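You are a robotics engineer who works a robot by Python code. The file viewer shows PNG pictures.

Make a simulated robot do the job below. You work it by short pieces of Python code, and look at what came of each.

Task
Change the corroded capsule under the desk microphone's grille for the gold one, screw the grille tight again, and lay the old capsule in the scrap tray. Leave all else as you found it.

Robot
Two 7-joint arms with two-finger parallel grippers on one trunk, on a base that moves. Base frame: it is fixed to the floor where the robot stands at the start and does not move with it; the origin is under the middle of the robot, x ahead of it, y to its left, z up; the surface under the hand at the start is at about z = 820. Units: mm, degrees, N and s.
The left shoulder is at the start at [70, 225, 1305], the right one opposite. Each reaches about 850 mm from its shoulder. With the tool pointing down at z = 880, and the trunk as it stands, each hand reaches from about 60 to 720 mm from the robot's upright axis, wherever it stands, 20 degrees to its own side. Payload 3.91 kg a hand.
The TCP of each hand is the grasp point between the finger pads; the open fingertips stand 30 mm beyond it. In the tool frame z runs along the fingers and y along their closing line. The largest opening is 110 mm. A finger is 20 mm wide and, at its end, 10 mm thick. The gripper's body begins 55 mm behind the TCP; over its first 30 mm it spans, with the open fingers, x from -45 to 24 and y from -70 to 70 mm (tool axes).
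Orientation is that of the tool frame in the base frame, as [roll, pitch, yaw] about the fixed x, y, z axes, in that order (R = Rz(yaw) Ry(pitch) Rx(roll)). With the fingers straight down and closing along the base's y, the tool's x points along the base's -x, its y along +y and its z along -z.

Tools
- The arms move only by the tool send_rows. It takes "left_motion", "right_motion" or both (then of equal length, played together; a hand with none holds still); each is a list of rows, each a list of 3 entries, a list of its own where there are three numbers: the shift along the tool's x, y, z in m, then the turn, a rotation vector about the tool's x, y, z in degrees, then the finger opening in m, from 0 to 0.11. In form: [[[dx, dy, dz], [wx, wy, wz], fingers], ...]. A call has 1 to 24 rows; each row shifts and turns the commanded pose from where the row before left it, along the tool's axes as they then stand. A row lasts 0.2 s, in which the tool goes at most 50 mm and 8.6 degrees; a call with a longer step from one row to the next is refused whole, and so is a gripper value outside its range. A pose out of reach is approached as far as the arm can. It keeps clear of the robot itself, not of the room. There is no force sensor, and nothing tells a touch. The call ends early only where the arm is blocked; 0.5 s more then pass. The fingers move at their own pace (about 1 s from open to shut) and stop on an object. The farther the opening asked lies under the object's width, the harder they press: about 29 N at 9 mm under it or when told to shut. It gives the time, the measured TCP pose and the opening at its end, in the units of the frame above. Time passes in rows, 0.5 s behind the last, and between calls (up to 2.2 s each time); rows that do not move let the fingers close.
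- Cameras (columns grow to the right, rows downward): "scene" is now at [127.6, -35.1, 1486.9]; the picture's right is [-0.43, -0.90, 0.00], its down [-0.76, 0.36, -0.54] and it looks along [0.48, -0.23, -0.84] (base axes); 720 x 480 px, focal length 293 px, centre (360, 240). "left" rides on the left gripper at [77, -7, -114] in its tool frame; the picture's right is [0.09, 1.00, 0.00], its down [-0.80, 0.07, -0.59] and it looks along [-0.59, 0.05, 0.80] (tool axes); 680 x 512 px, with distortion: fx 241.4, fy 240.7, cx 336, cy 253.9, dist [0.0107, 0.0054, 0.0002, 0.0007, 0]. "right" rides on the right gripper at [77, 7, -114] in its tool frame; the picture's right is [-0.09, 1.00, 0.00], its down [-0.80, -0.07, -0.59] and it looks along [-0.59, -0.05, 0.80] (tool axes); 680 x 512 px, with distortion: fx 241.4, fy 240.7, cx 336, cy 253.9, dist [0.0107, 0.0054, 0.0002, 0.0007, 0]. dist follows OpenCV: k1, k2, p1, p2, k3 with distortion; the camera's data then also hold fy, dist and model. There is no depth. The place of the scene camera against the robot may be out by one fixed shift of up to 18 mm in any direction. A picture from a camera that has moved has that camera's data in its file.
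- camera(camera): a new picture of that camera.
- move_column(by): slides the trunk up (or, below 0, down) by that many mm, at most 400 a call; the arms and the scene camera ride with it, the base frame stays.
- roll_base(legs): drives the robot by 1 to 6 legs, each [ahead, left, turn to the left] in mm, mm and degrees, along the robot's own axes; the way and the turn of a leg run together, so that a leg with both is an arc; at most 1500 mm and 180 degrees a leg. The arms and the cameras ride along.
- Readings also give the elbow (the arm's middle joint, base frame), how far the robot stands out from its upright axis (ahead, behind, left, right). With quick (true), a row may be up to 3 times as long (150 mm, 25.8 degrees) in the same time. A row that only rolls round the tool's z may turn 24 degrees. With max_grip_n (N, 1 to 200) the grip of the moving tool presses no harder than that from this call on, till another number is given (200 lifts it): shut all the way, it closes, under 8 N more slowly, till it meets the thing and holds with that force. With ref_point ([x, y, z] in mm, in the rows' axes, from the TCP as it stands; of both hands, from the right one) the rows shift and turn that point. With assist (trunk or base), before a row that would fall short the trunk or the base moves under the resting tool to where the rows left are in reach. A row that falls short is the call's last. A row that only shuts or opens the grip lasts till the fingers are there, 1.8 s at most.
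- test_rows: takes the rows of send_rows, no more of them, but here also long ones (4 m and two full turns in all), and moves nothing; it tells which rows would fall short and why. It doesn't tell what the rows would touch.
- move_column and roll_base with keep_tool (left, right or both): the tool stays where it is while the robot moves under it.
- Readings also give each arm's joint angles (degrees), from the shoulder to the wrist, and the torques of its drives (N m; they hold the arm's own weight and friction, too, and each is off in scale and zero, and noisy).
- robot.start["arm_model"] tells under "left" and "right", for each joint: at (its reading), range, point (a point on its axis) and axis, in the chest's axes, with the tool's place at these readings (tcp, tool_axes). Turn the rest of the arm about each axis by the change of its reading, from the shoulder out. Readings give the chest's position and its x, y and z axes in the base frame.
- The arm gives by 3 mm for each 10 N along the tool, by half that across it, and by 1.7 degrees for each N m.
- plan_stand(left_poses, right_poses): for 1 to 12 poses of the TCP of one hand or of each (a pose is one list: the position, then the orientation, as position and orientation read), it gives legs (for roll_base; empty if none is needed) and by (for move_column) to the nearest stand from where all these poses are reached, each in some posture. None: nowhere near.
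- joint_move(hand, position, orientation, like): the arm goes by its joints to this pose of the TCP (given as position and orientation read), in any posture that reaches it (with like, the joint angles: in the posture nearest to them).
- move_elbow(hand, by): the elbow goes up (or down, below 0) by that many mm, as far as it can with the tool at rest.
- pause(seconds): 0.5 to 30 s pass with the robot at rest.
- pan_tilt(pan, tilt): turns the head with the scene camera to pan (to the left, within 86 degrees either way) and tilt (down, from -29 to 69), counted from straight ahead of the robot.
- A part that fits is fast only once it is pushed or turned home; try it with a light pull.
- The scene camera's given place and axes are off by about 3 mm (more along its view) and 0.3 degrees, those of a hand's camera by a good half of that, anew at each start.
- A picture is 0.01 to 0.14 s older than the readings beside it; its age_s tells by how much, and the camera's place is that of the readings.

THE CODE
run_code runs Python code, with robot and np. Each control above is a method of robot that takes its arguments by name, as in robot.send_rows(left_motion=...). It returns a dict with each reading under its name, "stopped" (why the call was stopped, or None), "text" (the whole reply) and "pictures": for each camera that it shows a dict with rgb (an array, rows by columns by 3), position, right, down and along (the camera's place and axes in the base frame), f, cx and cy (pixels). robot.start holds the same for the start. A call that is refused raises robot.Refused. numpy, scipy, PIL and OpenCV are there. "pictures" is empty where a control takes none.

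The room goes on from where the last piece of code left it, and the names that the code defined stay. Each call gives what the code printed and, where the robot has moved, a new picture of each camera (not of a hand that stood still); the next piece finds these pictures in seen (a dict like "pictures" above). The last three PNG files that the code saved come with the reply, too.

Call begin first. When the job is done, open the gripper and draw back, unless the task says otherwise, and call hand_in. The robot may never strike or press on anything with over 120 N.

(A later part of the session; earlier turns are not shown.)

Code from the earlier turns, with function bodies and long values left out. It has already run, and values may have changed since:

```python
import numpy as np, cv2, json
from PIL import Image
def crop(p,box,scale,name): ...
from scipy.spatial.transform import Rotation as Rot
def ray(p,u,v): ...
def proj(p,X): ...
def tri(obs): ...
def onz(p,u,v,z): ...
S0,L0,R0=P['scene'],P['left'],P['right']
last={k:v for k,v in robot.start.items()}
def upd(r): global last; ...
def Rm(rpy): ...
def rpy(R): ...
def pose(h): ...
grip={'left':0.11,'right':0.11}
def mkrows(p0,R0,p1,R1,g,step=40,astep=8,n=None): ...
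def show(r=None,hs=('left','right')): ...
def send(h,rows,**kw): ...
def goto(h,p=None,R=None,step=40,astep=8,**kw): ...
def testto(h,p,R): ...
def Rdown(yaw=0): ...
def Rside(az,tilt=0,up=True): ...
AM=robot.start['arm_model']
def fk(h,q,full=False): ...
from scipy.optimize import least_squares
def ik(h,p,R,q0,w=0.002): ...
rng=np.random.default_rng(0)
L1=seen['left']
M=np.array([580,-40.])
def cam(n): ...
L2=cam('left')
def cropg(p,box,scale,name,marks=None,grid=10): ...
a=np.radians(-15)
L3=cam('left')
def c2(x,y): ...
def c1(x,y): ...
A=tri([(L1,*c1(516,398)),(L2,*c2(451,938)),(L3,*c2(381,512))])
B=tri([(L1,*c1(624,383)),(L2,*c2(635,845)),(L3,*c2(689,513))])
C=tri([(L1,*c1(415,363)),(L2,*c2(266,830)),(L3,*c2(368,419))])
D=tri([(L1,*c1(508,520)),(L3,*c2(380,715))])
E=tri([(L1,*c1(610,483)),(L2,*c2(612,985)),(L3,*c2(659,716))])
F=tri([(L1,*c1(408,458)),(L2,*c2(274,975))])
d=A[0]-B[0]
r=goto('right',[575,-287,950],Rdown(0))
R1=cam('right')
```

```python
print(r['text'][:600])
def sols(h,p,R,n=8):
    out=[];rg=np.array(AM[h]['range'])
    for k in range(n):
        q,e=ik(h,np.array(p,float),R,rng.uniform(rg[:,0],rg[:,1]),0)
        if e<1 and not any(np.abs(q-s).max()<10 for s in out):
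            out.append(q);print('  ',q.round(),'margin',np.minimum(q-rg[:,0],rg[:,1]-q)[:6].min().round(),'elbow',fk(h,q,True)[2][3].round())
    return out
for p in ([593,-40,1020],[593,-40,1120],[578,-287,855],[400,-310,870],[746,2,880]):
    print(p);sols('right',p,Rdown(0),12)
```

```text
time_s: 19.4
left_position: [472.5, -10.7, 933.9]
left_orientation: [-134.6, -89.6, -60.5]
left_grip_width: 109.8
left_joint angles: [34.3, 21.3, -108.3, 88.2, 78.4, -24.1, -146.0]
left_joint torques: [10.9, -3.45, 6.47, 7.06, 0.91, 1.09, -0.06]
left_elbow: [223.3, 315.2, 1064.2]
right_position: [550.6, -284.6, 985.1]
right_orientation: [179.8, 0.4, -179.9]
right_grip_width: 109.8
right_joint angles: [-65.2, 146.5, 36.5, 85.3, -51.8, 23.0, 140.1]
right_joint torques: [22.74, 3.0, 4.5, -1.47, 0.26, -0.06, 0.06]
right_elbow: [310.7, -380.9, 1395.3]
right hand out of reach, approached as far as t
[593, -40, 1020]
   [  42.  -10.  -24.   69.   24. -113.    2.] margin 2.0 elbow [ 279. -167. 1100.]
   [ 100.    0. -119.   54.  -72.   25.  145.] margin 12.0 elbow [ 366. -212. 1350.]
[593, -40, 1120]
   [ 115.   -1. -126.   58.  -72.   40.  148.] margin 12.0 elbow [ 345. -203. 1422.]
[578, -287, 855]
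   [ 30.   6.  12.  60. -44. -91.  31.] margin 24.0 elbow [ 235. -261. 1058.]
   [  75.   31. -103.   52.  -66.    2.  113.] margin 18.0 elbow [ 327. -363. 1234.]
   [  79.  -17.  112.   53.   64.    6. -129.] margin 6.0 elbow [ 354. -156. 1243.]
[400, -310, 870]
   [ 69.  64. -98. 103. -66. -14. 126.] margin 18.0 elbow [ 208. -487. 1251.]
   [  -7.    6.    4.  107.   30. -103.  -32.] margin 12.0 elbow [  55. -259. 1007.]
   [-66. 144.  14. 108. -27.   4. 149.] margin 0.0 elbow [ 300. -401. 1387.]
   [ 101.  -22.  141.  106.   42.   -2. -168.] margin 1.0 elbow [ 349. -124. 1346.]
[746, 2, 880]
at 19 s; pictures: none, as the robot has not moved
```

```python
print('legs',onz(S0,305,388,0),onz(S0,401,353,0),onz(S0,420,338,0))
def relpose(p,R,dx,dy,th,dz):
    Rz=Rot.from_euler('z',-th,degrees=True).as_matrix()
    return Rz@(np.array(p,float)-[dx,dy,dz]),Rz@R
qr0=np.array([85,25,-110,70,-70,20,0.]);ql0=np.array([35,21,-100,88,60,-10,-146.])
for st in [(0,0,0,0),(60,0,0,0),(0,0,20,0),(50,0,20,0),(50,0,20,60),(50,0,20,-60),(50,0,30,0),(60,40,25,0)]:
    print(st)
    for h,p,R,q0 in [('right',[593,-40,1020],Rdown(120),qr0),('right',[593,-40,1120],Rdown(120),qr0),('right',[578,-287,855],Rdown(120),qr0),('right',[400,-310,870],Rdown(120),qr0),('right',[746,2,880],Rdown(120),qr0),('left',[593,-40,923],Rside(-7),ql0)]:
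        q,e=ik(h,*relpose(p,R,*st),q0,0);rg=np.array(AM[h]['range'])
        print('   ',h,p,q.round(),'e',round(e,1),'m',np.minimum(q-rg[:,0],rg[:,1]-q)[:6].min().round())
```

```text
legs [368.  125.5   0. ] [ 312.5 -344.     0. ] [ 333.7 -464.2    0. ]
(0, 0, 0, 0)
    right [593, -40, 1020] [ 103.   -0. -125.   56.  -67.   30.   29.] e 0.0 m 17.0
    right [593, -40, 1120] [ 117.   -2. -131.   60.  -66.   44.   32.] e 0.0 m 16.0
    right [578, -287, 855] [  77.   30. -107.   53.  -64.    5.   -5.] e 0.0 m 20.0
    right [400, -310, 870] [  72.   64. -101.  103.  -65.  -14.    7.] e 0.0 m 19.0
    right [746, 2, 880] [  78.  -17. -147.   14.  -43.   41.   31.] e 97.3 m 0.0
    left [593, -40, 923] [  32.    5.  -87.   59.   62.  -20. -138.] e 0.0 m 22.0
(60, 0, 0, 0)
    right [593, -40, 1020] [ 107.    8. -122.   78.  -65.   23.   40.] e 0.0 m 19.0
    right [593, -40, 1120] [ 122.    7. -125.   81.  -65.   36.   42.] e 0.0 m 19.0
    right [578, -287, 855] [  77.   42. -106.   74.  -64.   -3.    2.] e 0.0 m 20.0
    right [400, -310, 870] [ 62.  72. -94. 114. -65. -20.   8.] e 0.0 m 19.0
    right [746, 2, 880] [  78.  -19. -147.   16.  -48.   42.   30.] e 54.4 m 0.0
    left [593, -40, 923] [  20.    7.  -79.   71.   64.  -11. -152.] e 0.0 m 20.0
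(0, 0, 20, 0)
    right [593, -40, 1020] [ 109.   36. -124.   85.  -69.   17.   38.] e 0.0 m 15.0
    right [593, -40, 1120] [ 125.   33. -132.   87.  -71.   30.   39.] e 0.0 m 13.0
    right [578, -287, 855] [ 67.  67. -95.  76. -63.  -2.  -1.] e 0.0 m 21.0
    right [400, -310, 870] [  4.  97. -48. 116. -48. -11.   8.] e 0.0 m 28.0
    right [746, 2, 880] [  78.    2. -147.   14.  -47.   47.   29.] e 33.1 m 0.0
    left [593, -40, 923] [  35.  -19.  -98.   34.   51.  -13. -127.] e 0.0 m 4.0
(50, 0, 20, 0)
    right [593, -40, 1020] [ 111.   40. -123.   98.  -68.   13.   45.] e 0.0 m 16.0
    right [593, -40, 1120] [ 129.   37. -130.  100.  -71.   27.   47.] e 0.0 m 13.0
    right [578, -287, 855] [ 59.  75. -88.  89. -62.  -7.   2.] e 0.0 m 22.0
    right [400, -310, 870] [  9. 102. -61. 124. -39. -15.   9.] e 0.0 m 20.0
    right [746, 2, 880] [  81.    3. -146.   23.  -49.   44.   32.] e 0.0 m 1.0
    left [593, -40, 923] [  30.  -11.  -97.   51.   56.  -14. -138.] e 0.0 m 12.0
(50, 0, 20, 60)
    right [593, -40, 1020] [  99.   41. -119.   94.  -67.    6.   42.] e 0.0 m 17.0
    right [593, -40, 1120] [ 118.   40. -126.   99.  -69.   18.   46.] e 0.0 m 15.0
    right [578, -287, 855] [ 48.  68. -82.  80. -56.  -9.  -2.] e 0.0 m 28.0
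    right [400, -310, 870] [  5.  91. -61. 114. -36. -19.   4.] e 0.0 m 30.0
    right [746, 2, 880] [  71.    1. -147.   13.  -44.   44.   33.] e 13.4 m 0.0
    left [593, -40, 923] [  20.  -22.  -76.   28.   49.   13. -144.] e 0.0 m 1.0
(50, 0, 20, -60)
    right [593, -40, 1020] [ 122.   39. -127.  100.  -70.   21.   47.] e 0.0 m 14.0
    right [593, -40, 1120] [ 138.   34. -133.   99.  -72.   36.   45.] e 0.0 m 12.0
    right [578, -287, 855] [ 72.  79. -94.  96. -69.  -5.   5.] e 0.0 m 15.0
    right [400, -310, 870] [ 20. 111. -63. 132. -45.  -9.  13.] e 0.0 m 12.0
    right [746, 2, 880] [  88.    8. -133.   29.  -64.   35.   21.] e 0.0 m 14.0
    left [593, -40, 923] [  37.   -6. -100.   66.   58.  -25. -142.] e 0.0 m 17.0
(50, 0, 30, 0)
    right [593, -40, 1020] [ 113.   59. -123.  106.  -74.    7.   46.] e 0.0 m 10.0
    right [593, -40, 1120] [ 135.   55. -133.  109.  -78.   22.   47.] e 0.0 m 6.0
    right [578, -287, 855] [ 15.  89. -52.  95. -53.  -4.   4.] e 0.0 m 31.0
    right [400, -310, 870] [  6. 112. -76. 126. -20. -12.  10.] e 0.0 m 18.0
    right [746, 2, 880] [  80.   29. -111.   40.  -66.   14.   16.] e 0.0 m 18.0
    left [593, -40, 923] [  28.  -21.  -98.   41.   50.   -7. -137.] e 0.0 m 2.0
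(60, 40, 25, 0)
    right [593, -40, 1020] [ 113.   58. -123.  107.  -73.    7.   42.] e 0.0 m 11.0
    right [593, -40, 1120] [ 135.   54. -133.  109.  -78.   22.   43.] e 0.0 m 6.0
    right [578, -287, 855] [ 30.  87. -63.  92. -56.  -4.  -2.] e 0.0 m 28.0
    right [400, -310, 870] [  8. 112. -75. 123. -22.  -9.   4.] e 0.0 m 21.0
    right [746, 2, 880] [  80.   27. -111.   41.  -66.   13.   13.] e 0.0 m 18.0
    left [593, -40, 923] [  25.  -23.  -96.   39.   54.   -7. -140.] e 0.0 m 0.0
at 19 s; pictures: none, as the robot has not moved
```

```python
r=goto('right',[470,-330,1030],Rdown(0));show(r,['right']);print(r['right_elbow'])
try:
    r=upd(robot.joint_move(hand='right',position=[500,-300,1030],orientation=[180,0,180],like=[90,45,-110,90,-68,10,130]))
    show(r,['right']);print(r['right_elbow'])
except robot.Refused as e: print('refused',e)
```

```text
t 20.5 stopped None
  right [471.2, -330.1, 1029.1] [179.9, 0.2, -179.8] g 109.8 q [-49.9, 130.0, 32.0, 104.5, -59.7, 17.5, 136.4] tau [17.79, 6.05, 5.09, -1.15, 0.08, 0.08, 0.09]
[234.7, -447.5, 1424.3]
t 26.5 stopped None
  right [499.4, -299.2, 1029.6] [179.8, 0.0, -179.9] g 109.8 q [111.5, 51.7, -121.4, 96.5, -74.1, 11.4, 132.7] tau [19.68, -2.76, 6.02, -0.51, 0.17, 0.07, -0.04]
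[259.0, -451.0, 1365.8]
at 26 s; pictures: scene, right
```

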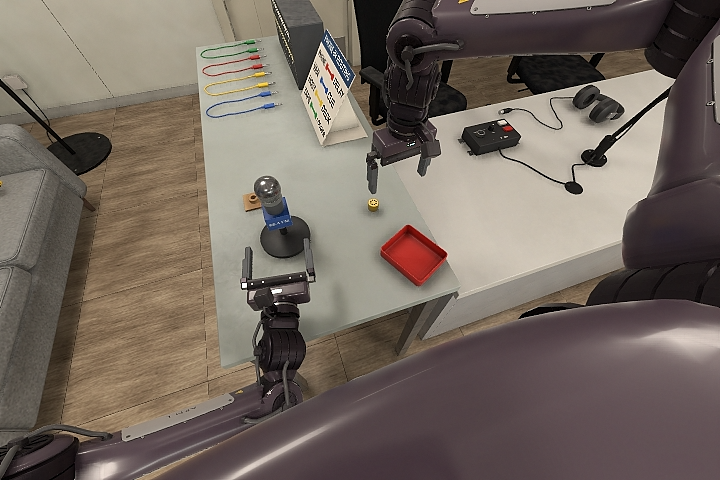

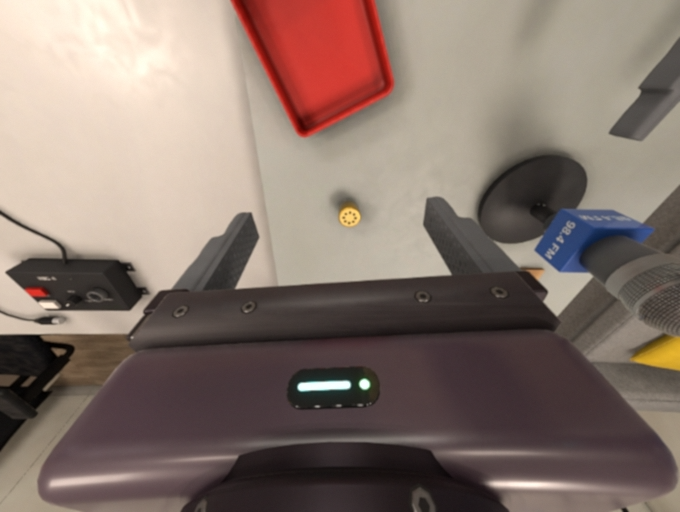

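```python
def snap(h):
    p=cam(h);p=dict(p);p['tp'],p['tR']=pose(h);p['hand']=h;return p
G=[]
for yaw,z in [(0,960),(0,900),(90,900),(180,900),(270,900)]:
    r=goto('right',[578,-287,z],Rdown(yaw));show(r,['right'])
    G.append(snap('right'))
tiles=[]
for p in G:
    u,v=proj(p,[578,-287,853])[0].round().astype(int)
    tiles.append(cv2.resize(p['rgb'][v-40:v+40,u-40:u+40],None,fx=4,fy=4,interpolation=cv2.INTER_CUBIC))
Image.fromarray(np.hstack(tiles)).save('a.png')
```

```text
t 27.7 stopped None
  right [578.1, -288.0, 961.4] [-179.9, -0.3, 180.0] g 109.8 q [98.4, 35.4, -121.9, 70.3, -66.6, 15.2, 126.1] tau [25.77, -0.07, 4.85, -0.5, 0.27, -0.07, 0.08]
t 28.6 stopped None
  right [578.1, -287.1, 899.7] [-179.8, 0.1, -180.0] g 109.8 q [92.1, 32.2, -125.4, 65.7, -58.7, 14.6, 127.1] tau [25.81, 0.48, 4.54, -0.69, 0.1, -0.08, 0.09]
t 31.3 stopped None
  right [577.7, -287.3, 898.4] [-179.9, 0.3, -89.9] g 109.8 q [92.7, 31.8, -127.3, 65.6, -57.0, 16.2, 37.8] tau [26.13, 0.61, 3.96, -0.74, 0.2, 0.05, 0.02]
t 34.2 stopped None
  right [577.7, -287.3, 898.9] [179.9, 0.1, 0.0] g 109.8 q [90.8, 32.1, -124.0, 64.4, -59.4, 14.2, -53.9] tau [26.33, 0.36, 4.25, -0.53, 0.19, 0.01, 0.08]
t 37.0 stopped None
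  right [579.1, -287.1, 901.2] [-179.8, 0.0, 90.0] g 109.8 q [93.3, 31.5, -128.0, 65.9, -57.1, 16.5, -141.6] tau [24.84, 0.07, 3.9, -0.88, 0.2, 0.07, 0.02]
at 37 s; pictures: scene, right, a.png
```

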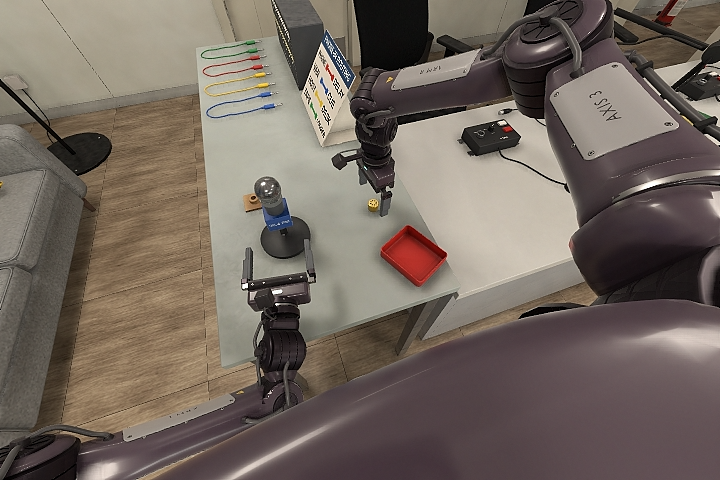

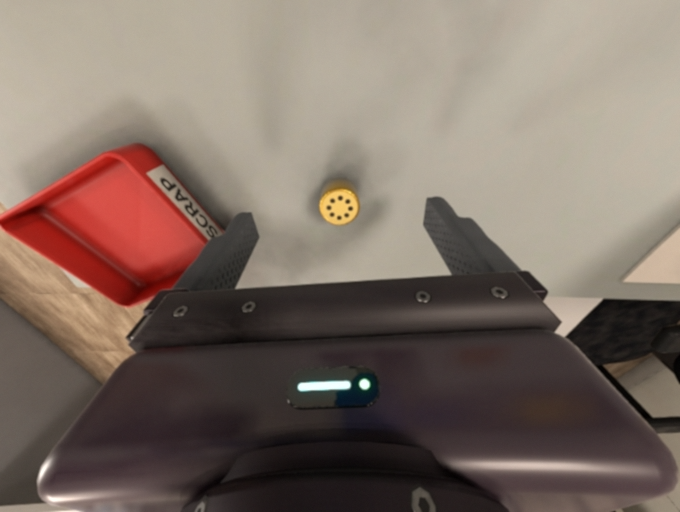

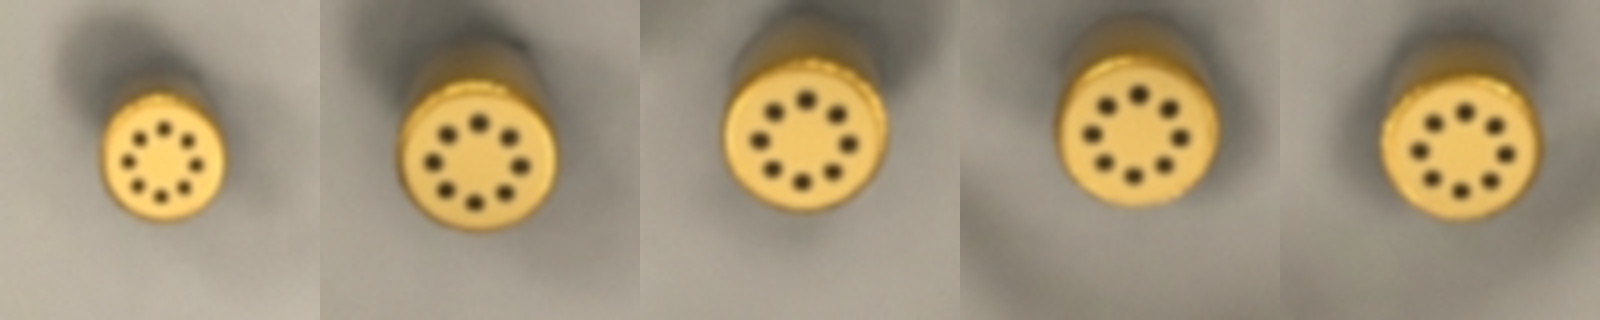

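```python
from scipy import ndimage as ndi
def dots(p,X,win=22):
    u,v=proj(p,X)[0].round().astype(int)
    im=p['rgb'][v-win:v+win,u-win:u+win].astype(float)
    g=im[...,0]+im[...,1]
    gold=(im[...,0]-im[...,2]>70)&(im[...,0]>180)
    filled=ndi.binary_fill_holes(gold);holes=filled&~gold
    lab,n=ndi.label(holes);out=[]
    bg=np.median(g[gold])
    for i in range(1,n+1):
        m=ndi.binary_dilation(lab==i);w=np.clip(bg-g,0,None)*m
        cy,cx=ndi.center_of_mass(w);out.append((cx+u-win,cy+v-win))
    return np.array(out)
DD=[dots(p,[578,-287,853]) for p in G+[R1]]
print([len(d) for d in DD])
GG=G+[R1]
for p,d in zip(GG,DD):
    print(np.mean([onz(p,*x,850) for x in d],0).round(2), np.mean([onz(p,*x,845) for x in d],0).round(2))
print(tri([(p,*d.mean(0)) for p,d in zip(GG,DD) if len(d)==8]))
for p in G: print((p['tR'].T@(p['position']-p['tp'])).round(1),(p['tR'].T@p['along']).round(4),(p['tR'].T@p['right']).round(4))
```

```text
[8, 8, 8, 8, 8, 8]
[ 579.29 -286.74  850.  ] [ 581.   -286.89  845.  ]
[ 579.98 -288.26  850.  ] [ 582.36 -288.51  845.  ]
[ 577.6  -289.28  850.  ] [ 577.76 -286.96  845.  ]
[ 581.02 -290.11  850.  ] [ 578.69 -290.05  845.  ]
[ 581.95 -287.39  850.  ] [ 581.81 -289.76  845.  ]
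[ 578.64 -287.25  850.  ] [ 580.78 -287.46  845.  ]
(array([ 580. , -288.2,  847.7]), [1.4, 0.9, 2.3, 1.9, 1.9, 1.0])
[  76.1    7.8 -113.2] [-0.5936 -0.051   0.8031] [-0.0879  0.9961 -0.0017]
[  76.     6.9 -114. ] [-0.5943 -0.053   0.8025] [-0.0873  0.9962  0.0012]
[  76.     5.6 -113.4] [-0.5923 -0.0486  0.8041] [-0.0858  0.9963 -0.0028]
[  79.2    6.  -114.3] [-0.5921 -0.052   0.8041] [-8.780e-02  9.961e-01 -2.000e-04]
[  78.7    7.  -113.8] [-0.5918 -0.0496  0.8045] [-0.0876  0.9961 -0.003 ]
at 37 s; pictures: none, as the robot has not moved
```

```python
gold=np.array([580,-288.2,848])
r=goto('right',[560,-270,1120],Rdown(270))
MV=[]
for yaw,z in [(270,1110),(180,1110),(90,1110),(0,1110)]:
    r=goto('right',[591,-40,z],Rdown(yaw));show(r,['right'])
    MV.append(snap('right'))
tiles=[]
for p in MV:
    tiles.append(cv2.resize(p['rgb'][100:260,280:400],None,fx=3.5,fy=3.5,interpolation=cv2.INTER_CUBIC))
Image.fromarray(np.hstack(tiles)).save('a.png')
```

```text
t 41.0 stopped None
  right [590.4, -40.8, 1111.9] [-180.0, 0.1, 89.8] g 109.8 q [113.6, 1.5, -121.7, 60.7, -74.5, 35.2, -122.5] tau [25.67, 3.04, 3.45, -2.52, 0.28, -0.08, -0.02]
t 43.9 stopped None
  right [589.8, -39.3, 1110.8] [180.0, -0.2, 0.0] g 109.8 q [113.8, 1.4, -122.6, 61.3, -73.1, 35.5, -31.6] tau [26.49, 2.95, 3.87, -2.35, 0.1, -0.09, -0.03]
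t 46.7 stopped None
  right [592.7, -40.2, 1108.7] [180.0, -0.1, -89.8] g 109.8 q [113.3, 1.1, -122.5, 60.2, -73.8, 35.6, 57.4] tau [25.52, 2.12, 3.35, -2.7, 0.0, 0.06, -0.03]
t 49.7 stopped None
  right [590.4, -38.6, 1110.9] [179.9, -0.1, -179.9] g 109.8 q [111.9, 1.9, -119.2, 59.5, -76.5, 33.0, 145.9] tau [25.77, 2.8, 3.75, -1.95, 0.24, -0.03, -0.02]
at 50 s; pictures: scene, right, left, a.png
```

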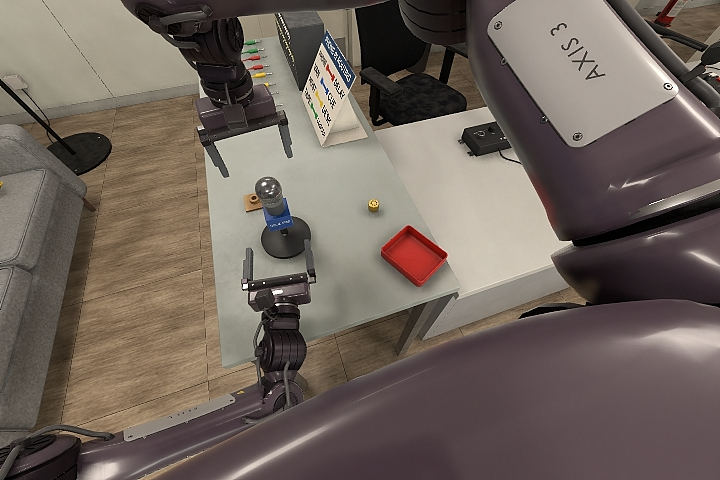

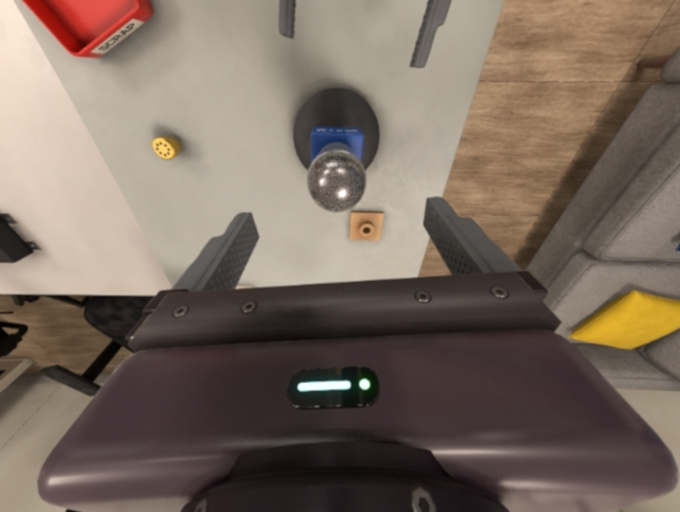

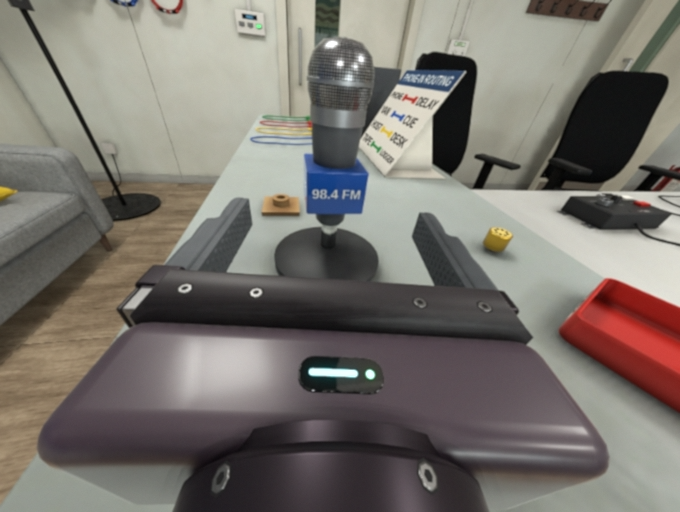

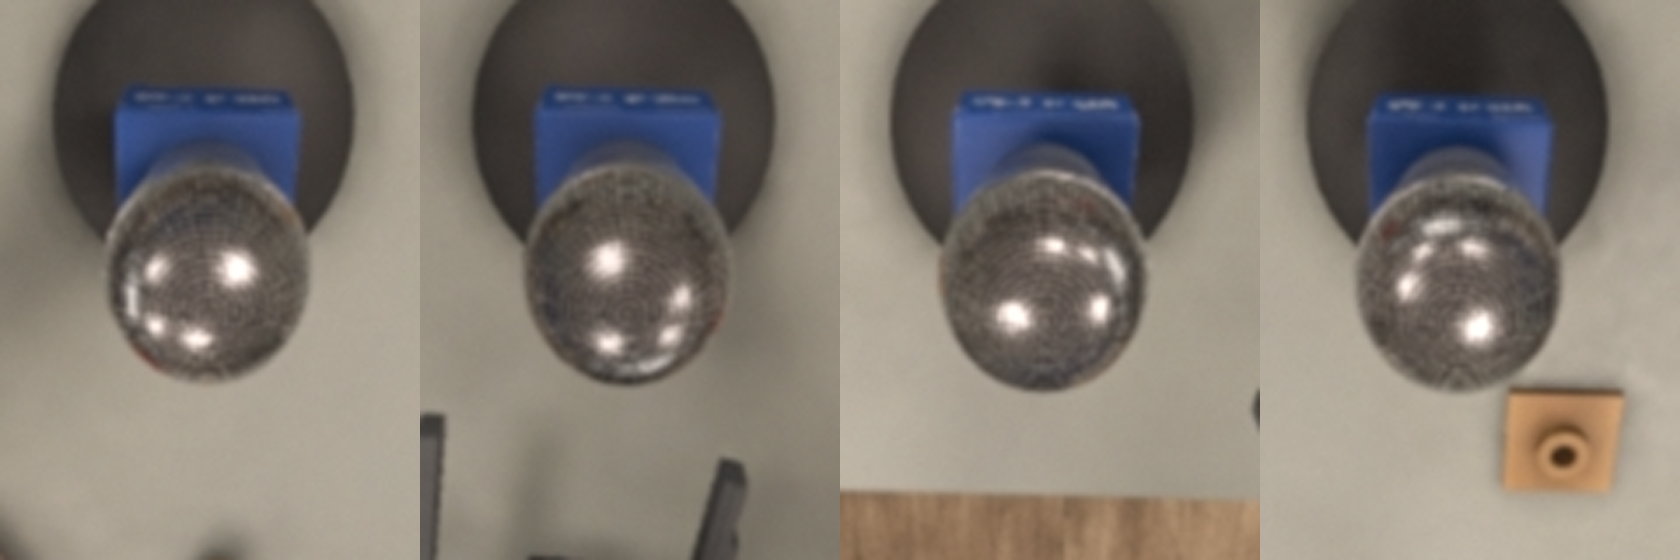

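```python
def tl(i,x,y): return (280+(x-420*i)/3.5-.5,100+y/3.5-.5)
cor=[((116,109),(299,112)),((535,110),(720,115)),((953,118),(1139,119)),((1370,116),(1554,120))]
pts=[]
for i,p in enumerate(MV):
    a=onz(p,*tl(i,*cor[i][0]),943);b=onz(p,*tl(i,*cor[i][1]),943);d=b-a
    pts+= [a,b]
    print(a,b,np.linalg.norm(d).round(1),np.degrees(np.arctan2(d[1],d[0])).round(1))
print(np.mean(pts,0))
def edgepts(p,c,r0,angs,span=5):
    g=cv2.GaussianBlur(p['rgb'].astype(np.float32).mean(2),(0,0),0.7);out=[]
    for a in angs:
        rr=np.arange(r0-span,r0+span,0.1);xs=c[0]+rr*np.cos(a);ys=c[1]+rr*np.sin(a)
        v=ndi.map_coordinates(g,[ys,xs],order=3);k=np.argmax(np.gradient(v));out.append((xs[k],ys[k]))
    return np.array(out)
obs=[]
for i,(p,c) in enumerate(zip(MV,[(208,275),(627,280),(1044,283),(1459,283)])):
    c=tl(i,*c);e=edgepts(p,c,29.5,np.radians(np.arange(-10,191,5)),4)
    obs.append([ray(p,*x) for x in e])
def f(x):
    return np.array([np.linalg.norm(np.cross(x[:3]-o,d))-x[3] for ob in obs for o,d in ob])
s=least_squares(f,[591,-40,1020,25],loss='soft_l1',f_scale=.5);print(s.x,np.std(s.fun))
# left camera heights
def onaxis(p,u,v,c,rad):
    o,d=ray(p,u,v);t=(np.linalg.norm(c-o[:2])-rad)/np.linalg.norm(d[:2]);return (o+t*d).round(1)
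c=s.x[:2]
for nm,v,rad in [('top',36,5),('band',81,26),('collar top',108.5,22),('collar bot',126.5,22),('body/flag',167.5,20)]:
    print(nm,onaxis(L3,339,v,c,rad))
for v,u1,u2 in [(80,306,373.5),(115,309.7,365),(132,311.5,361)]:
    a=onaxis(L3,u1,v-2,c,0);b=onaxis(L3,u2,v+2,c,0);print(v,np.linalg.norm((a-b)[:2]),(a+b)/2)
```

```text
[568.6  -6.2 943. ] [623.7 -12.2 943. ] 55.4 -6.2
[624.2 -16.7 943. ] [618.  -71.8 943. ] 55.4 -96.4
[614.9 -69.7 943. ] [559.6 -64.7 943. ] 55.5 174.8
[558.3 -61.6 943. ] [564.3  -6.4 943. ] 55.5 83.8
[591.45   -38.6625 943.    ]
[ 591.51550077  -38.77103594 1005.72984707   26.5634236 ] 1.1893450040364975
top [ 587.1  -35.9 1030.7]
band [ 566.3  -32.4 1005.5]
collar top [569.7 -35.  988.6]
collar bot [569.4 -36.  976.3]
body/flag [570.5 -39.4 943.7]
80 53.392227898824395 [ 589.7   -39.65 1005.7 ]
115 47.15612367444975 [589.95 -39.95 981.65]
132 44.024197891614115 [590.1  -40.15 968.55]
at 50 s; pictures: none, as the robot has not moved
```

```python
AX=np.array([591.5,-38.7])
cmd={h:pose(h) for h in('left','right')}
def err(h):
    p,R=pose(h);return (p-cmd[h][0]).round(1),np.degrees(Rot.from_matrix(R@cmd[h][1].T).as_rotvec()).round(2)
def st(h):
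    e=err(h);print(h,'t',last['time_s'],'pos',last[h+'_position'],'err',e[0],e[1],'g',last[h+'_grip_width'],'q',last[h+'_joint angles'],'tau',last[h+'_joint torques'])
def mv(h,p=None,R=None,step=40,astep=8,n=None,quiet=False,**kw):
    p0,R0=cmd[h]
    p=p0 if p is None else np.array(p,float); R=R0 if R is None else R
    r=send(h,mkrows(p0,R0,p,R,grip[h],step,astep,n),**kw)
    cmd[h]=(p,R)
    if r['stopped'] or 'out of reach' in r['text'] or 'short' in r['text']: print('!!',r['text'][-400:])
    if not quiet: st(h)
    return r
def setgrip(h,g,n=1,**kw):
    grip[h]=g;r=send(h,[[[0,0,0],[0,0,0],g]]*n,**kw);st(h);return r
for i in range(3): mv('right',n=1)
u6=np.array([np.cos(np.radians(-6)),np.sin(np.radians(-6))])
mv('left',[*(AX-80*u6),923],Rside(-6));
for i in range(2): mv('left',n=1)
L4=snap('left')
Rs=Rside(-6)
fl=[np.r_[AX,z]+Rs[:,2]*a*27.7+Rs[:,1]*b*27.7 for a in(-1,1) for b in(-1,1) for z in(903,943)]
cropg(L4,(230,70,440,290),5,'a.png',marks=fl)
```

```text
right t 50.0 pos [590.5, -38.9, 1110.8] err [ 0.1 -0.3 -0.1] [-0.  -0.   0.1] g 109.8 q [111.9, 1.9, -119.3, 59.5, -76.5, 33.0, 145.8] tau [25.98, 2.35, 3.71, -2.43, 0.18, 0.06, -0.02]
right t 50.3 pos [590.5, -38.9, 1110.7] err [ 0.1 -0.3 -0.2] [-0.  -0.   0.1] g 109.8 q [111.9, 1.9, -119.3, 59.5, -76.5, 33.0, 145.8] tau [26.24, 2.45, 3.63, -2.26, 0.17, 0.0, 0.03]
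right t 50.6 pos [590.5, -38.9, 1110.7] err [ 0.1 -0.3 -0.2] [-0.  -0.   0.1] g 109.8 q [111.9, 1.9, -119.3, 59.5, -76.5, 33.0, 145.8] tau [26.13, 2.11, 3.71, -2.32, 0.16, 0.02, 0.03]
left t 51.5 pos [510.6, -31.0, 922.6] err [-1.3 -0.7 -0.4] [ 0.08 -0.29  0.  ] g 109.8 q [27.1, 9.7, -94.8, 73.2, 76.3, -21.9, -148.3] tau [10.29, -6.17, 5.26, 7.9, 0.93, 1.03, -0.25]
left t 52.0 pos [511.0, -31.1, 922.7] err [-0.9 -0.8 -0.3] [ 0.14 -0.37 -0.1 ] g 109.8 q [27.1, 9.8, -94.8, 73.2, 76.2, -22.0, -148.3] tau [10.89, -6.13, 5.21, 8.04, 0.89, 1.04, -0.16]
left t 52.2 pos [510.9, -30.8, 922.8] err [-1.  -0.5 -0.2] [ 0.08 -0.29 -0.1 ] g 109.8 q [27.1, 9.8, -94.8, 73.2, 76.2, -22.0, -148.3] tau [10.93, -5.93, 5.74, 7.82, 0.87, 1.02, -0.2]
at 52 s; pictures: scene, left, a.png
```

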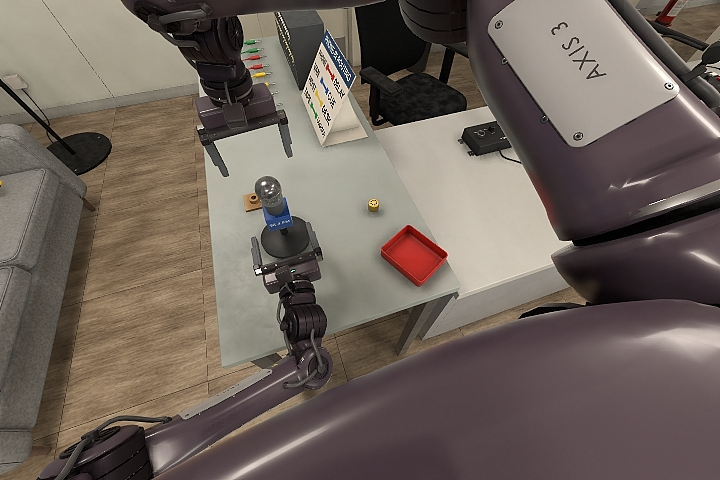

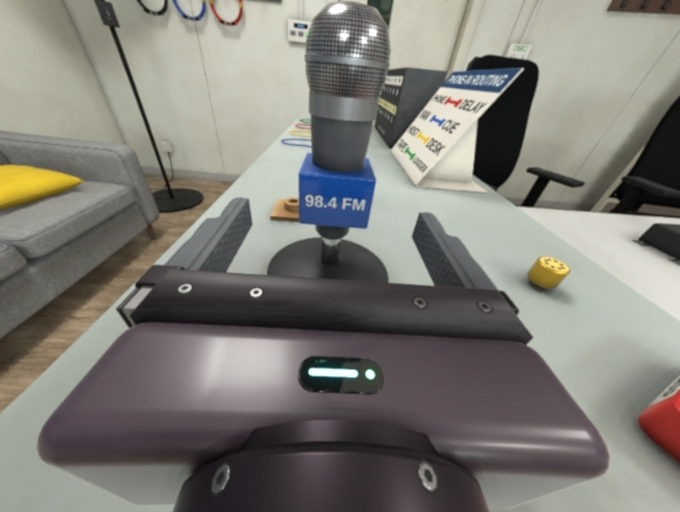

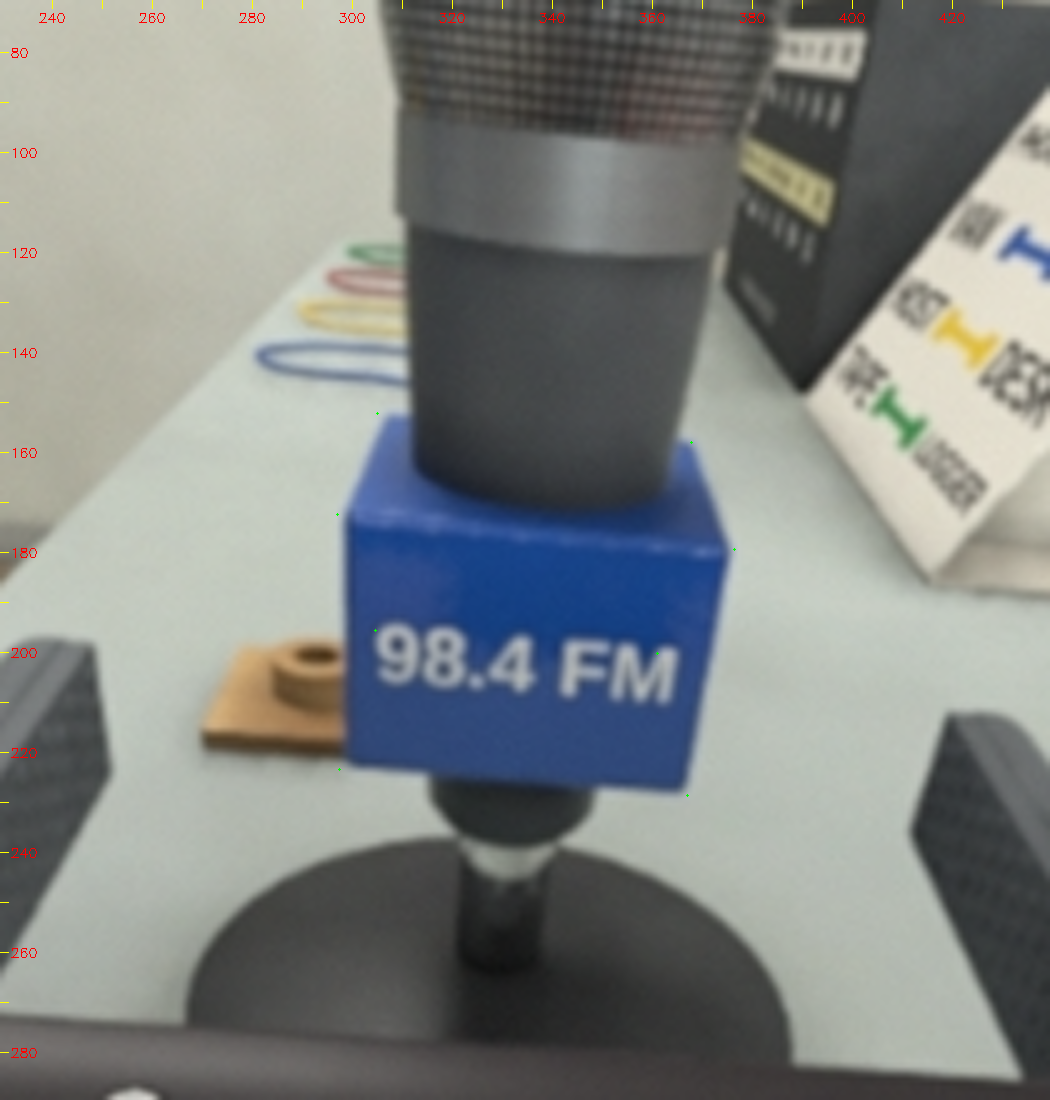

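```python
mv('left',[*(AX+1*u6+[0,0.3]),923],step=20)
setgrip('left',0.066)
L5=snap('left')
cropg(L5,(230,110,440,290),5,'a.png')
```

```text
left t 53.7 pos [592.3, -38.1, 922.2] err [-0.2  0.4 -0.8] [ 0.06 -0.29 -0.  ] g 109.8 q [32.3, 4.7, -88.7, 59.9, 64.5, -21.1, -139.1] tau [14.36, -6.53, 6.12, 7.0, 1.08, 0.91, -0.03]
left t 54.6 pos [592.4, -38.5, 922.1] err [-0.1  0.  -0.9] [ 0.04 -0.09 -0.  ] g 66.4 q [32.3, 4.6, -88.6, 59.9, 64.4, -21.2, -139.1] tau [13.58, -6.53, 5.72, 7.1, 1.12, 1.02, -0.13]
at 55 s; pictures: scene, left, a.png
```

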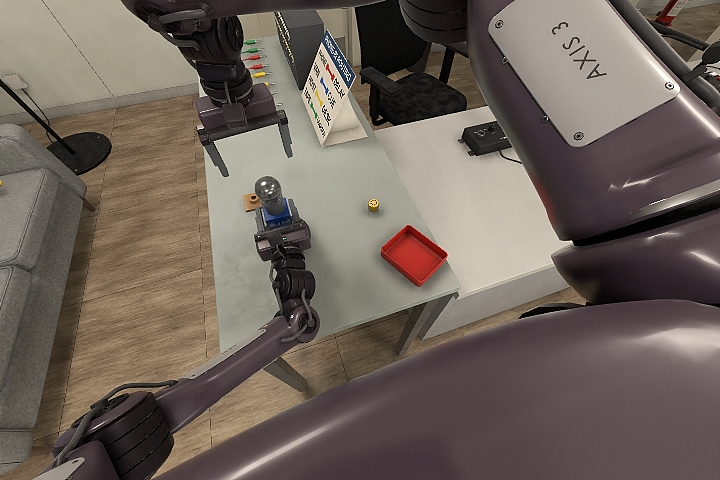

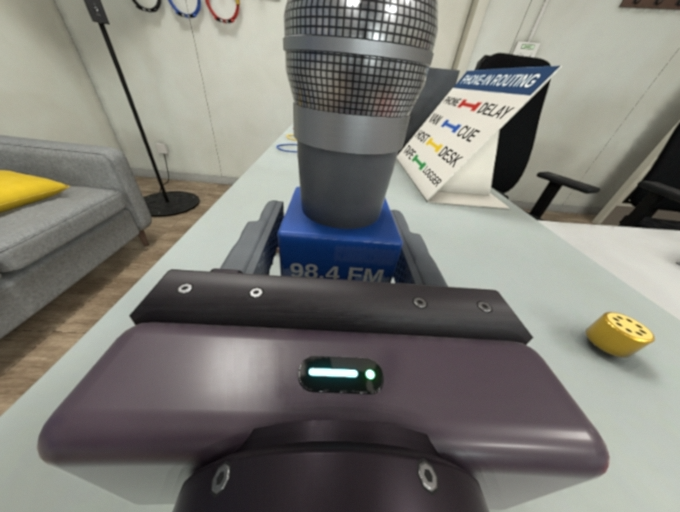

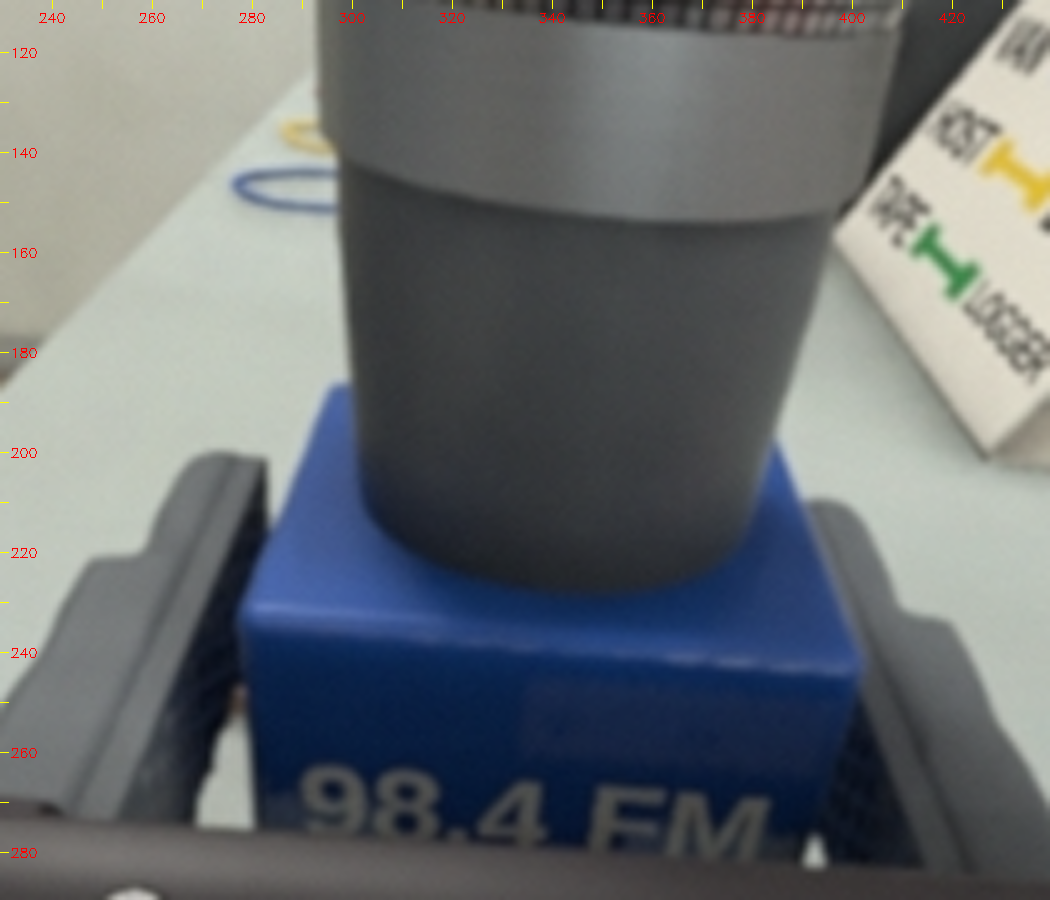

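```python
Ra=snap('right')
setgrip('left',0.0,max_grip_n=200)
L6=snap('left');Rb=snap('right')
Image.fromarray(np.hstack([cv2.resize(p['rgb'][100:230,280:400],None,fx=6,fy=6,interpolation=cv2.INTER_CUBIC) for p in(Ra,Rb)])).save('a.png')
```

```text
left t 55.8 pos [592.8, -39.7, 921.6] err [ 0.3 -1.2 -1.4] [ 0.02 -0.1  -0.5 ] g 56.0 q [32.3, 4.9, -88.6, 60.2, 64.0, -21.1, -138.9] tau [14.57, -4.9, 7.52, 5.73, 2.18, 0.23, -0.18]
at 56 s; pictures: scene, left, a.png
```

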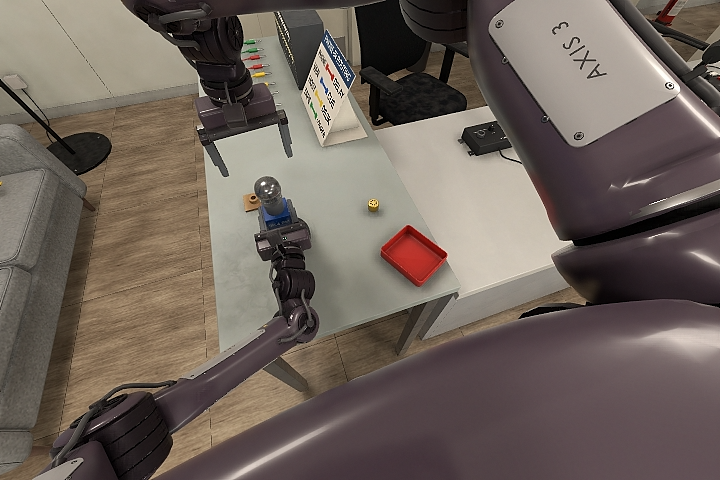

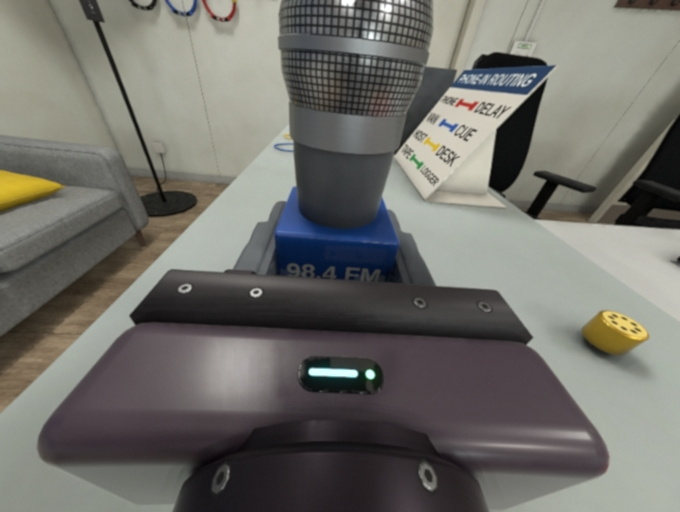

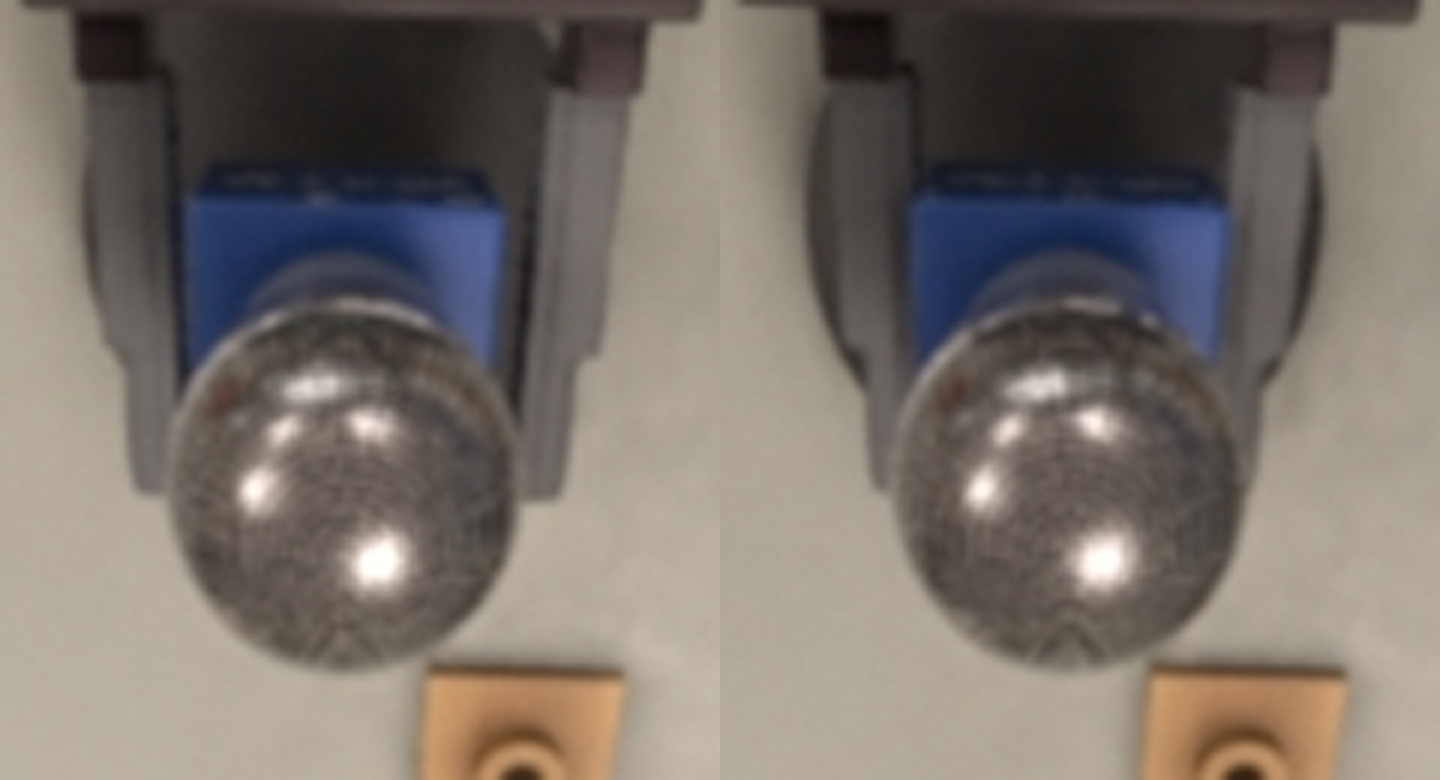

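```python
mv('left',cmd['left'][0]+np.array([-0.2,-1.9,0]),n=2)
upd(robot.pause(seconds=0.5));st('left')
L6=snap('left');Rb=snap('right')
Image.fromarray(np.hstack([cv2.resize(p['rgb'][100:230,280:400],None,fx=6,fy=6,interpolation=cv2.INTER_CUBIC) for p in(Ra,Rb)])).save('a.png')
def shift(a,b,box):
    x0,y0,x1,y1=box
    A=cv2.GaussianBlur(a['rgb'].astype(np.float32).mean(2),(0,0),1)[y0:y1,x0:x1];B=cv2.GaussianBlur(b['rgb'].astype(np.float32).mean(2),(0,0),1)[y0:y1,x0:x1]
    W=np.eye(2,3,dtype=np.float32);cc,W=cv2.findTransformECC(A,B,W,cv2.MOTION_TRANSLATION);return W[:,2].round(2),round(cc,3)
print(shift(Ra,Rb,(310,185,365,218)),shift(Ra,Rb,(345,207,390,245)))
```

```text
left t 56.6 pos [592.8, -39.7, 921.6] err [ 0.5  0.7 -1.4] [ 0.03 -0.2  -0.5 ] g 56.0 q [32.4, 4.7, -88.6, 60.0, 63.9, -21.1, -138.9] tau [13.69, -6.37, 6.07, 6.21, 1.43, 0.74, -0.24]
left t 57.1 pos [592.8, -39.7, 921.6] err [ 0.5  0.7 -1.4] [ 0.02 -0.1  -0.4 ] g 56.0 q [32.4, 4.7, -88.6, 60.0, 63.9, -21.0, -138.9] tau [14.29, -6.4, 5.82, 7.07, 1.26, 0.71, -0.16]
(array([-0.26,  0.04], dtype=float32), 0.987) (array([-0.07,  0.06], dtype=float32), 0.997)
at 57 s; pictures: scene, left, a.png
```

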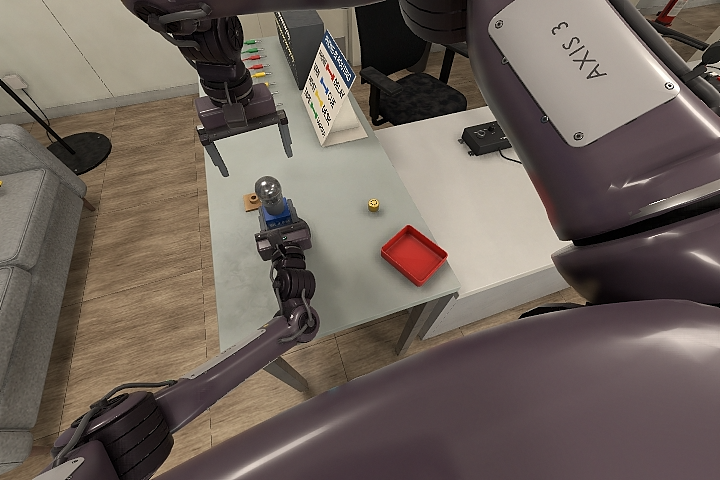

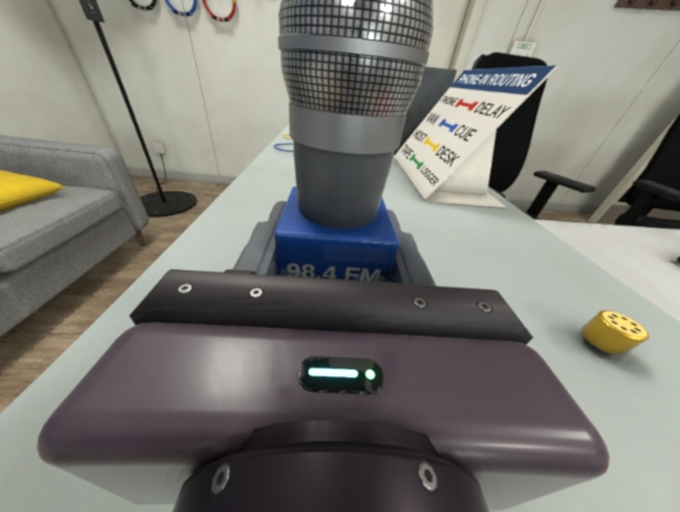

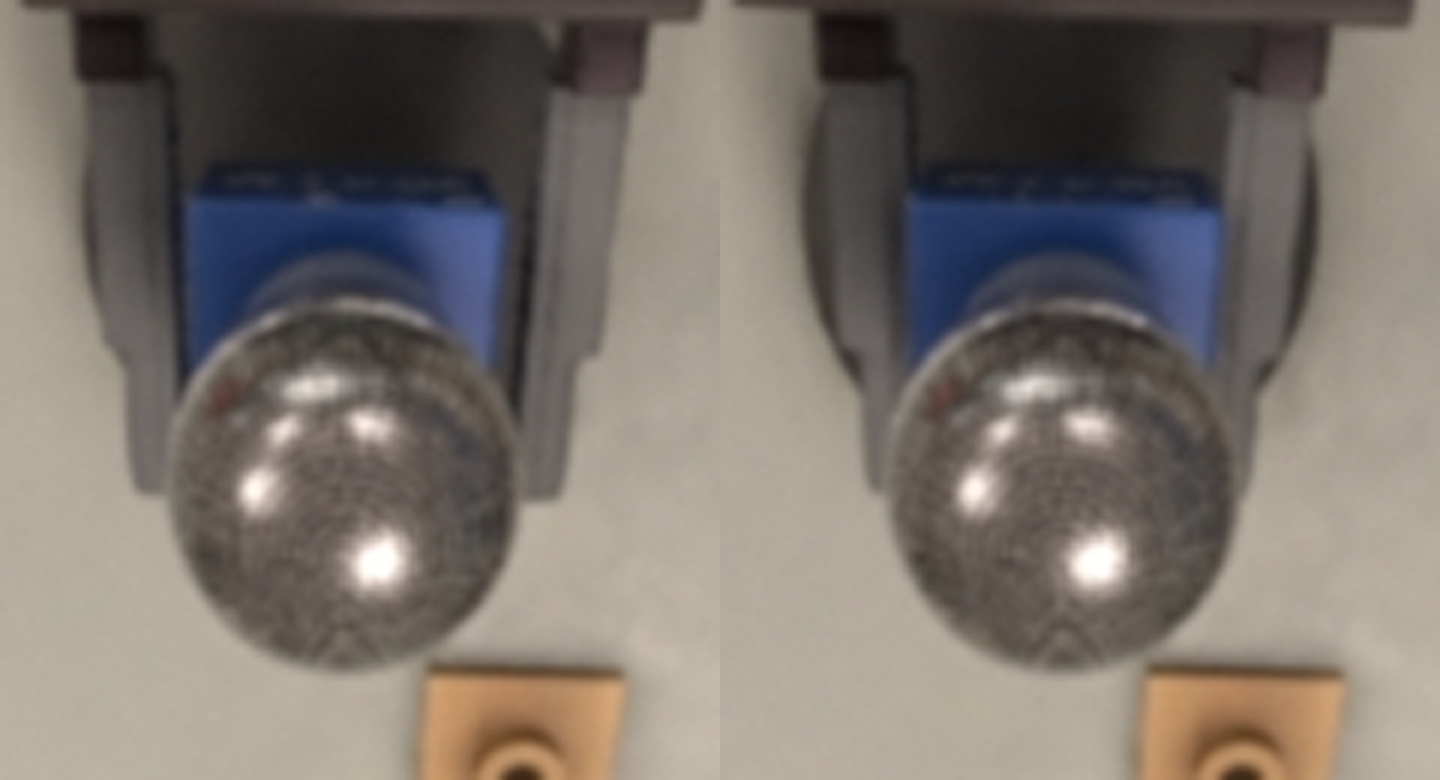

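```python
setgrip('right',0.076)
mv('right',[591.5,-38.7,1060],Rdown(0),step=25)
mv('right',[591.5,-38.7,1012],step=15)
Ra=snap('right');La=snap('left')
cropg(Ra,(250,140,430,300),5,'a.png')
```

```text
right t 58.3 pos [591.7, -39.9, 1109.8] err [ 1.3 -1.3 -1.1] [-0.   0.1  0.1] g 76.0 q [112.1, 1.8, -119.3, 59.3, -76.7, 33.3, 145.5] tau [25.96, 2.35, 3.84, -2.31, 0.16, 0.02, 0.02]
right t 59.3 pos [593.8, -41.1, 1060.2] err [ 2.3 -2.4  0.2] [0.1 0.2 0.2] g 76.0 q [106.4, 2.3, -119.4, 59.5, -73.1, 28.5, 147.1] tau [26.56, 2.43, 4.14, -1.72, 0.24, -0.07, 0.09]
right t 60.4 pos [592.1, -40.8, 1010.3] err [ 0.6 -2.1 -1.7] [-0.1 -0.2  0.2] g 76.0 q [101.5, 1.8, -121.5, 59.0, -68.3, 25.1, 148.8] tau [26.56, 1.57, 4.15, -1.24, 0.26, -0.07, 0.11]
at 60 s; pictures: scene, right, left, a.png
```

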